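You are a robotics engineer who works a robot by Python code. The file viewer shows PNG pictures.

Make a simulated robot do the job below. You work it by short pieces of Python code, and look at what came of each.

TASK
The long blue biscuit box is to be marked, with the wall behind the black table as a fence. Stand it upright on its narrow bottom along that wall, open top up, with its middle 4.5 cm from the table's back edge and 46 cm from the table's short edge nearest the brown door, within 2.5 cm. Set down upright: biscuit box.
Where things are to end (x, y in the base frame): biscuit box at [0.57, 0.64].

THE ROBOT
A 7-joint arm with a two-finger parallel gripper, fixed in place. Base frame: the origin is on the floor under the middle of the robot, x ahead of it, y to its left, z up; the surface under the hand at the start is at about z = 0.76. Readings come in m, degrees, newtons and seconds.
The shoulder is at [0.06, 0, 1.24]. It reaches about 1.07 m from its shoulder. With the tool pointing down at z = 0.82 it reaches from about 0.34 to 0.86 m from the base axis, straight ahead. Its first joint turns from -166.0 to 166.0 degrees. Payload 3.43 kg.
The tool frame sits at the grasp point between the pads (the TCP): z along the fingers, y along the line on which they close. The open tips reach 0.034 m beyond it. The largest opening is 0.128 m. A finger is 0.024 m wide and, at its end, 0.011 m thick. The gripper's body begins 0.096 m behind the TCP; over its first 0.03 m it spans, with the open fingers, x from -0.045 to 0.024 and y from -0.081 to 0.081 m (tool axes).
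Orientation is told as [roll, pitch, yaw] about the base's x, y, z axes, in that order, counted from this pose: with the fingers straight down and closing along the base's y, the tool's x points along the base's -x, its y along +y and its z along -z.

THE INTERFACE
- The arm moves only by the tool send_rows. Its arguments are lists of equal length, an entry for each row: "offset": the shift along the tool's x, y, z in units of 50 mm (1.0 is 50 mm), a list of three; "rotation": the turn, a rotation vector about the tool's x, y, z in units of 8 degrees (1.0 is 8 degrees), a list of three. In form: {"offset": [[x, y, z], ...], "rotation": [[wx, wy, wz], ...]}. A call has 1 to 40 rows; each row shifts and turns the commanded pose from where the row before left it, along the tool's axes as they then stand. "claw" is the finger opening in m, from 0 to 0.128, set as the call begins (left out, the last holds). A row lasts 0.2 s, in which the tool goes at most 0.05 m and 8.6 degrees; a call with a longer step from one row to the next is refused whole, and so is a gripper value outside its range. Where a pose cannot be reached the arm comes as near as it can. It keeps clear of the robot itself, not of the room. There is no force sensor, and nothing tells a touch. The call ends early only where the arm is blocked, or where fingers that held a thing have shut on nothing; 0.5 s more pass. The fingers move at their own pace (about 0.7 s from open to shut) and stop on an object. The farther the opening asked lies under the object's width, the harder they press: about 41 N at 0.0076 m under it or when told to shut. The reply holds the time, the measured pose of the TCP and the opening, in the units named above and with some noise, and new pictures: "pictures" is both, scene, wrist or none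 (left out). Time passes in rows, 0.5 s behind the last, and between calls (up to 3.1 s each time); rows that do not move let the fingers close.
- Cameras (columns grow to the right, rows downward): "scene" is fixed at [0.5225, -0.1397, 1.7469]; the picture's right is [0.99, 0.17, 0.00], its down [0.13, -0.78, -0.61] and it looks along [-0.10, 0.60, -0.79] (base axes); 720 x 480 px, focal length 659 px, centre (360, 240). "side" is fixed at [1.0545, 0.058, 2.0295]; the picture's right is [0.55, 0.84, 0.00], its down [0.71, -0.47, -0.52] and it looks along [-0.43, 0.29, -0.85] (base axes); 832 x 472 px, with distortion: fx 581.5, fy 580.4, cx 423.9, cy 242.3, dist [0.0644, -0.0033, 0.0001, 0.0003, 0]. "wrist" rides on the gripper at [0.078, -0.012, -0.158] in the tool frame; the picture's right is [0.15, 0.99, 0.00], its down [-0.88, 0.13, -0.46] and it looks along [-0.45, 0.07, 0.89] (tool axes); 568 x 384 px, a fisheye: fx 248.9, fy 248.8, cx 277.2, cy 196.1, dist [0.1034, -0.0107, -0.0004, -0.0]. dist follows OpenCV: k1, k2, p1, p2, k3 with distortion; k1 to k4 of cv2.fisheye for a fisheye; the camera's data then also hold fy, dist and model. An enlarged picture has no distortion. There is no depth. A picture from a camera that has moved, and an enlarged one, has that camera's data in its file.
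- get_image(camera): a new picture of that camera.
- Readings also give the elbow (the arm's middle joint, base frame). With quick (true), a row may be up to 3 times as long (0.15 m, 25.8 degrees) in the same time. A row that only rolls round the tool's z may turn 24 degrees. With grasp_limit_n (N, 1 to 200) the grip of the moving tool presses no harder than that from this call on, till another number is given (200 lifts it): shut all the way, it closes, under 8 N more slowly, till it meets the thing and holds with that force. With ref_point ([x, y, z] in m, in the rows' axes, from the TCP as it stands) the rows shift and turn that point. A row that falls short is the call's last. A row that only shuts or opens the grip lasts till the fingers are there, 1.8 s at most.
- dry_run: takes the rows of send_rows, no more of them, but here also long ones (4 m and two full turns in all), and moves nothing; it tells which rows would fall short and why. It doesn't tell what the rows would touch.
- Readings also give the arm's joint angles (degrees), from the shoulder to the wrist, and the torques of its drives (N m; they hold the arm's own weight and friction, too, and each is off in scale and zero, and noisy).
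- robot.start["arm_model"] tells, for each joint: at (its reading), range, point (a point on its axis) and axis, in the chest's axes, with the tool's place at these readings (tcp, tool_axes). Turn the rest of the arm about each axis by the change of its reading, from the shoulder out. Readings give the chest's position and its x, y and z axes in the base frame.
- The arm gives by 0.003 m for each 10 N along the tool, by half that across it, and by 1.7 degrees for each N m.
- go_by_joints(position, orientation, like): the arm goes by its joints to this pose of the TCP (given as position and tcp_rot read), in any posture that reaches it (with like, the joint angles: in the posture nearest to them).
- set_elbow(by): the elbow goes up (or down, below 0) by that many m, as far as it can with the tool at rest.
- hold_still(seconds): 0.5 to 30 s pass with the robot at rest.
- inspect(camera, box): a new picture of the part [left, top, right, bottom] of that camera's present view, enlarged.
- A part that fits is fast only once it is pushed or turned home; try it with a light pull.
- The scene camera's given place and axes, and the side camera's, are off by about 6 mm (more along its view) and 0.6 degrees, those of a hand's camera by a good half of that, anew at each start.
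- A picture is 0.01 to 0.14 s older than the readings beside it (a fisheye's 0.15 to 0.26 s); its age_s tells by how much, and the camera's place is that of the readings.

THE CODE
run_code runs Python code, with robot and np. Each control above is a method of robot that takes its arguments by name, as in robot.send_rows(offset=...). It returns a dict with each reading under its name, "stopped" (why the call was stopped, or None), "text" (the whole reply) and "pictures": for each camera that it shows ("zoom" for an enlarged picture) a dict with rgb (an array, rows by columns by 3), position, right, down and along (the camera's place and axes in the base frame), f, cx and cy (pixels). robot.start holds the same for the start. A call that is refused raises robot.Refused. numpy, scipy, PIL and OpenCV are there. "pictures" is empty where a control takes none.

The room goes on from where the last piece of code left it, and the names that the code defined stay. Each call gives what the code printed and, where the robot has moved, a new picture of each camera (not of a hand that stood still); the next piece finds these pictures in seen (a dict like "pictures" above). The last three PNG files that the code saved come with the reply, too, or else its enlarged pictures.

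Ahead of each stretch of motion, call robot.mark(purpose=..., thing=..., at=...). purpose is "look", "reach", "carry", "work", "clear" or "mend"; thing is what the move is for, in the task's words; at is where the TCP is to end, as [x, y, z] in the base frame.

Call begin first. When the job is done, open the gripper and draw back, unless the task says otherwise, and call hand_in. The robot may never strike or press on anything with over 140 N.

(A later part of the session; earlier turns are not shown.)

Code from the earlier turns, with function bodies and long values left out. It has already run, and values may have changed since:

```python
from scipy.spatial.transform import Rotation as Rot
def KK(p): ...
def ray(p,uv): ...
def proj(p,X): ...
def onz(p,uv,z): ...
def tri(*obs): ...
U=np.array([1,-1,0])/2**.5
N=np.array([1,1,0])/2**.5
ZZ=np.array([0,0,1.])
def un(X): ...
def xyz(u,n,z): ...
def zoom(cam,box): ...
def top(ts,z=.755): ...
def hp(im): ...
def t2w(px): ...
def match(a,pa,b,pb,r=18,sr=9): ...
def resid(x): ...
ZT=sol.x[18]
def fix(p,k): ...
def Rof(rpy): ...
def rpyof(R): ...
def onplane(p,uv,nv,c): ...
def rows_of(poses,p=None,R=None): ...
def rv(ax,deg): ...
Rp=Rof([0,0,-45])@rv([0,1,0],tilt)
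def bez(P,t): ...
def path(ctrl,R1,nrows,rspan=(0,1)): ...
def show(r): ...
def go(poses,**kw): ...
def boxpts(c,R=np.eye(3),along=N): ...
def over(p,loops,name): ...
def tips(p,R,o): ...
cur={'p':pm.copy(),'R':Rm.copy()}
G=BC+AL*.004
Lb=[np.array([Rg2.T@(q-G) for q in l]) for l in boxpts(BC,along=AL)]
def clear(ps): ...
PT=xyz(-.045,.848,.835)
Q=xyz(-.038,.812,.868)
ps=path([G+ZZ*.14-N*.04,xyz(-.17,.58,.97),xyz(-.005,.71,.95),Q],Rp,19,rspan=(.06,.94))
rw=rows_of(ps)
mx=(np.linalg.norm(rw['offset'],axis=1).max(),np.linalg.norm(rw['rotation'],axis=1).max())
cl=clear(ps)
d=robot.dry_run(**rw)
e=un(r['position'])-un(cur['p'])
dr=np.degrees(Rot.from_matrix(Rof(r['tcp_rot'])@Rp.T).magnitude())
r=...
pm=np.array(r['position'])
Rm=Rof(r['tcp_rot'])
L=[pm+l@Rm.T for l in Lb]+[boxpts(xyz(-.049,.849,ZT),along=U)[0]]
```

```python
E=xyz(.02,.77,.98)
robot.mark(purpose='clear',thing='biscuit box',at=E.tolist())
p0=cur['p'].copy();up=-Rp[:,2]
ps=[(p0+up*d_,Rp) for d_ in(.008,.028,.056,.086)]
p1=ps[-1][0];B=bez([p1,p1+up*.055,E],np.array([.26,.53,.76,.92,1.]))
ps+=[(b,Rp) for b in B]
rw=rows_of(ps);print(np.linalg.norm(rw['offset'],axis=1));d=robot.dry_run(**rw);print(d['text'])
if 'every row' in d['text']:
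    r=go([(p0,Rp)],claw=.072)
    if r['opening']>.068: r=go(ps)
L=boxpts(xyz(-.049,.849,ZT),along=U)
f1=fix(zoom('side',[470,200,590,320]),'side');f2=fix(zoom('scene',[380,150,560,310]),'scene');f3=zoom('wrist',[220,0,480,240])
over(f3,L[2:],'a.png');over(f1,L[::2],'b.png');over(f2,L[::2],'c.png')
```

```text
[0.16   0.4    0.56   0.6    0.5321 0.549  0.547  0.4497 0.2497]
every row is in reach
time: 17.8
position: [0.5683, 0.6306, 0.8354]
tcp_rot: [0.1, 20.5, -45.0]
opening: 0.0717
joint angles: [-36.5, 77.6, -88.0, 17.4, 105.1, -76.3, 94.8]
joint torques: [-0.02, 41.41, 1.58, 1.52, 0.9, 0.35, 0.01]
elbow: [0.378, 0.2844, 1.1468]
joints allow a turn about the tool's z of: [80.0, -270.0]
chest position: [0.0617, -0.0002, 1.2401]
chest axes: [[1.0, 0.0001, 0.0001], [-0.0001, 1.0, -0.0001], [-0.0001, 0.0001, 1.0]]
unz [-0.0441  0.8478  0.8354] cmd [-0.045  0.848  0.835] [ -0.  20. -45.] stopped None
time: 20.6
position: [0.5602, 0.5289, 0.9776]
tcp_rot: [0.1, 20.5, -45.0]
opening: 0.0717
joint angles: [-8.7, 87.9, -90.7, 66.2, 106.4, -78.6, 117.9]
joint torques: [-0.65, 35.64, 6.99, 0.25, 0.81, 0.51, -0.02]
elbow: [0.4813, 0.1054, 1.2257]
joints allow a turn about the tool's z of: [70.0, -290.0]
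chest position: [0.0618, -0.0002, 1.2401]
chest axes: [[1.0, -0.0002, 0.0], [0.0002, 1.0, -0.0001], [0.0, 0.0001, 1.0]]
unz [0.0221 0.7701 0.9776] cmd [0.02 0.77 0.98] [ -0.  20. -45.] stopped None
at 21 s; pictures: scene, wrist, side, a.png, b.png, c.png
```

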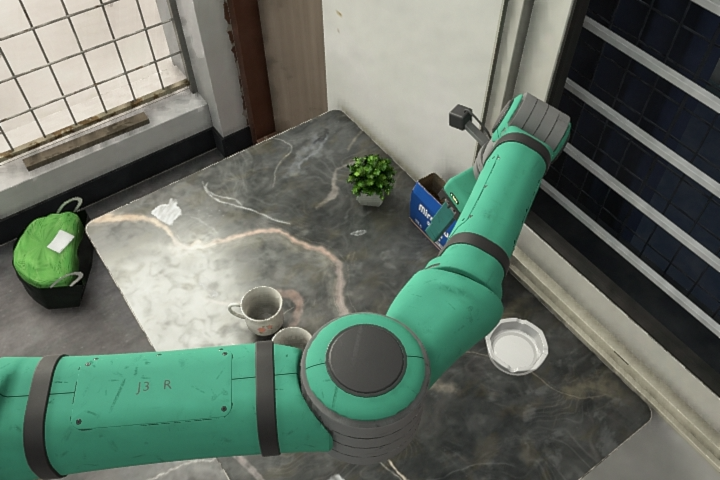

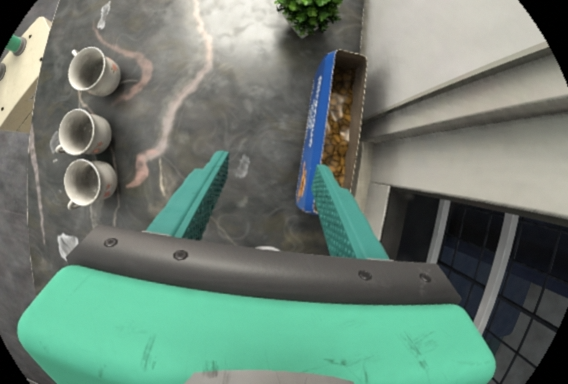

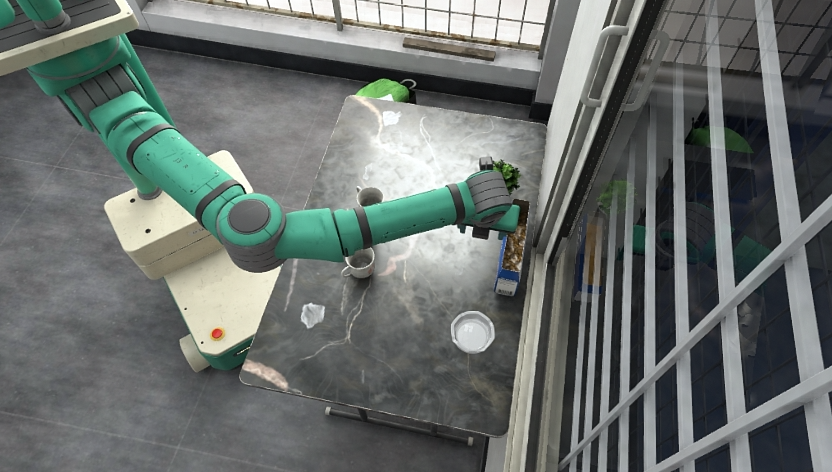

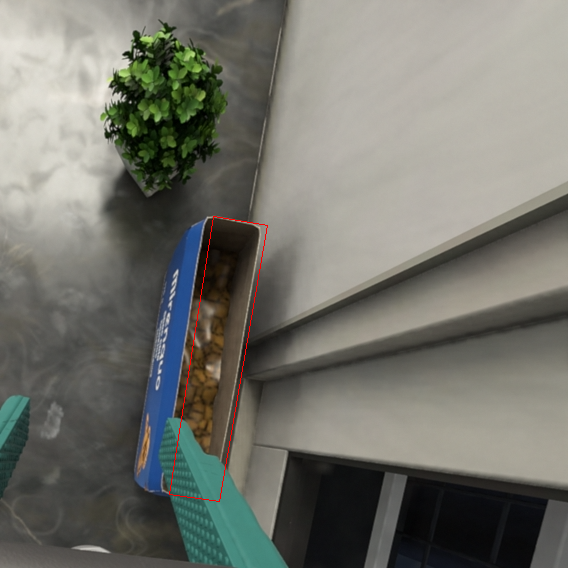

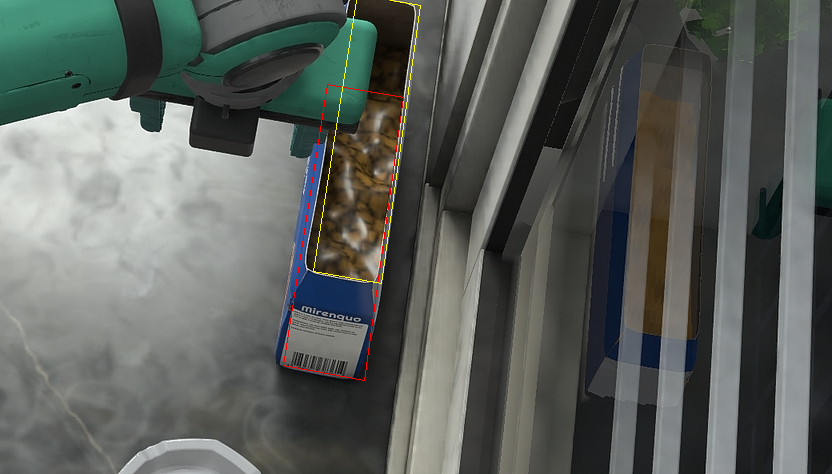

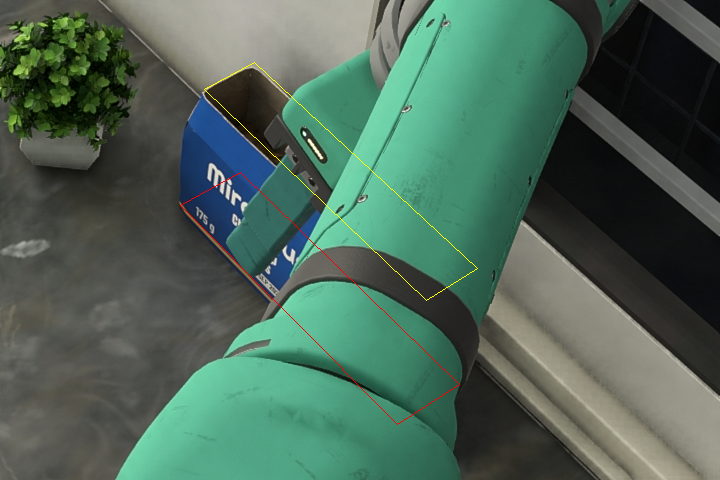

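Request:
hand_in()

```text
Handed in.
```

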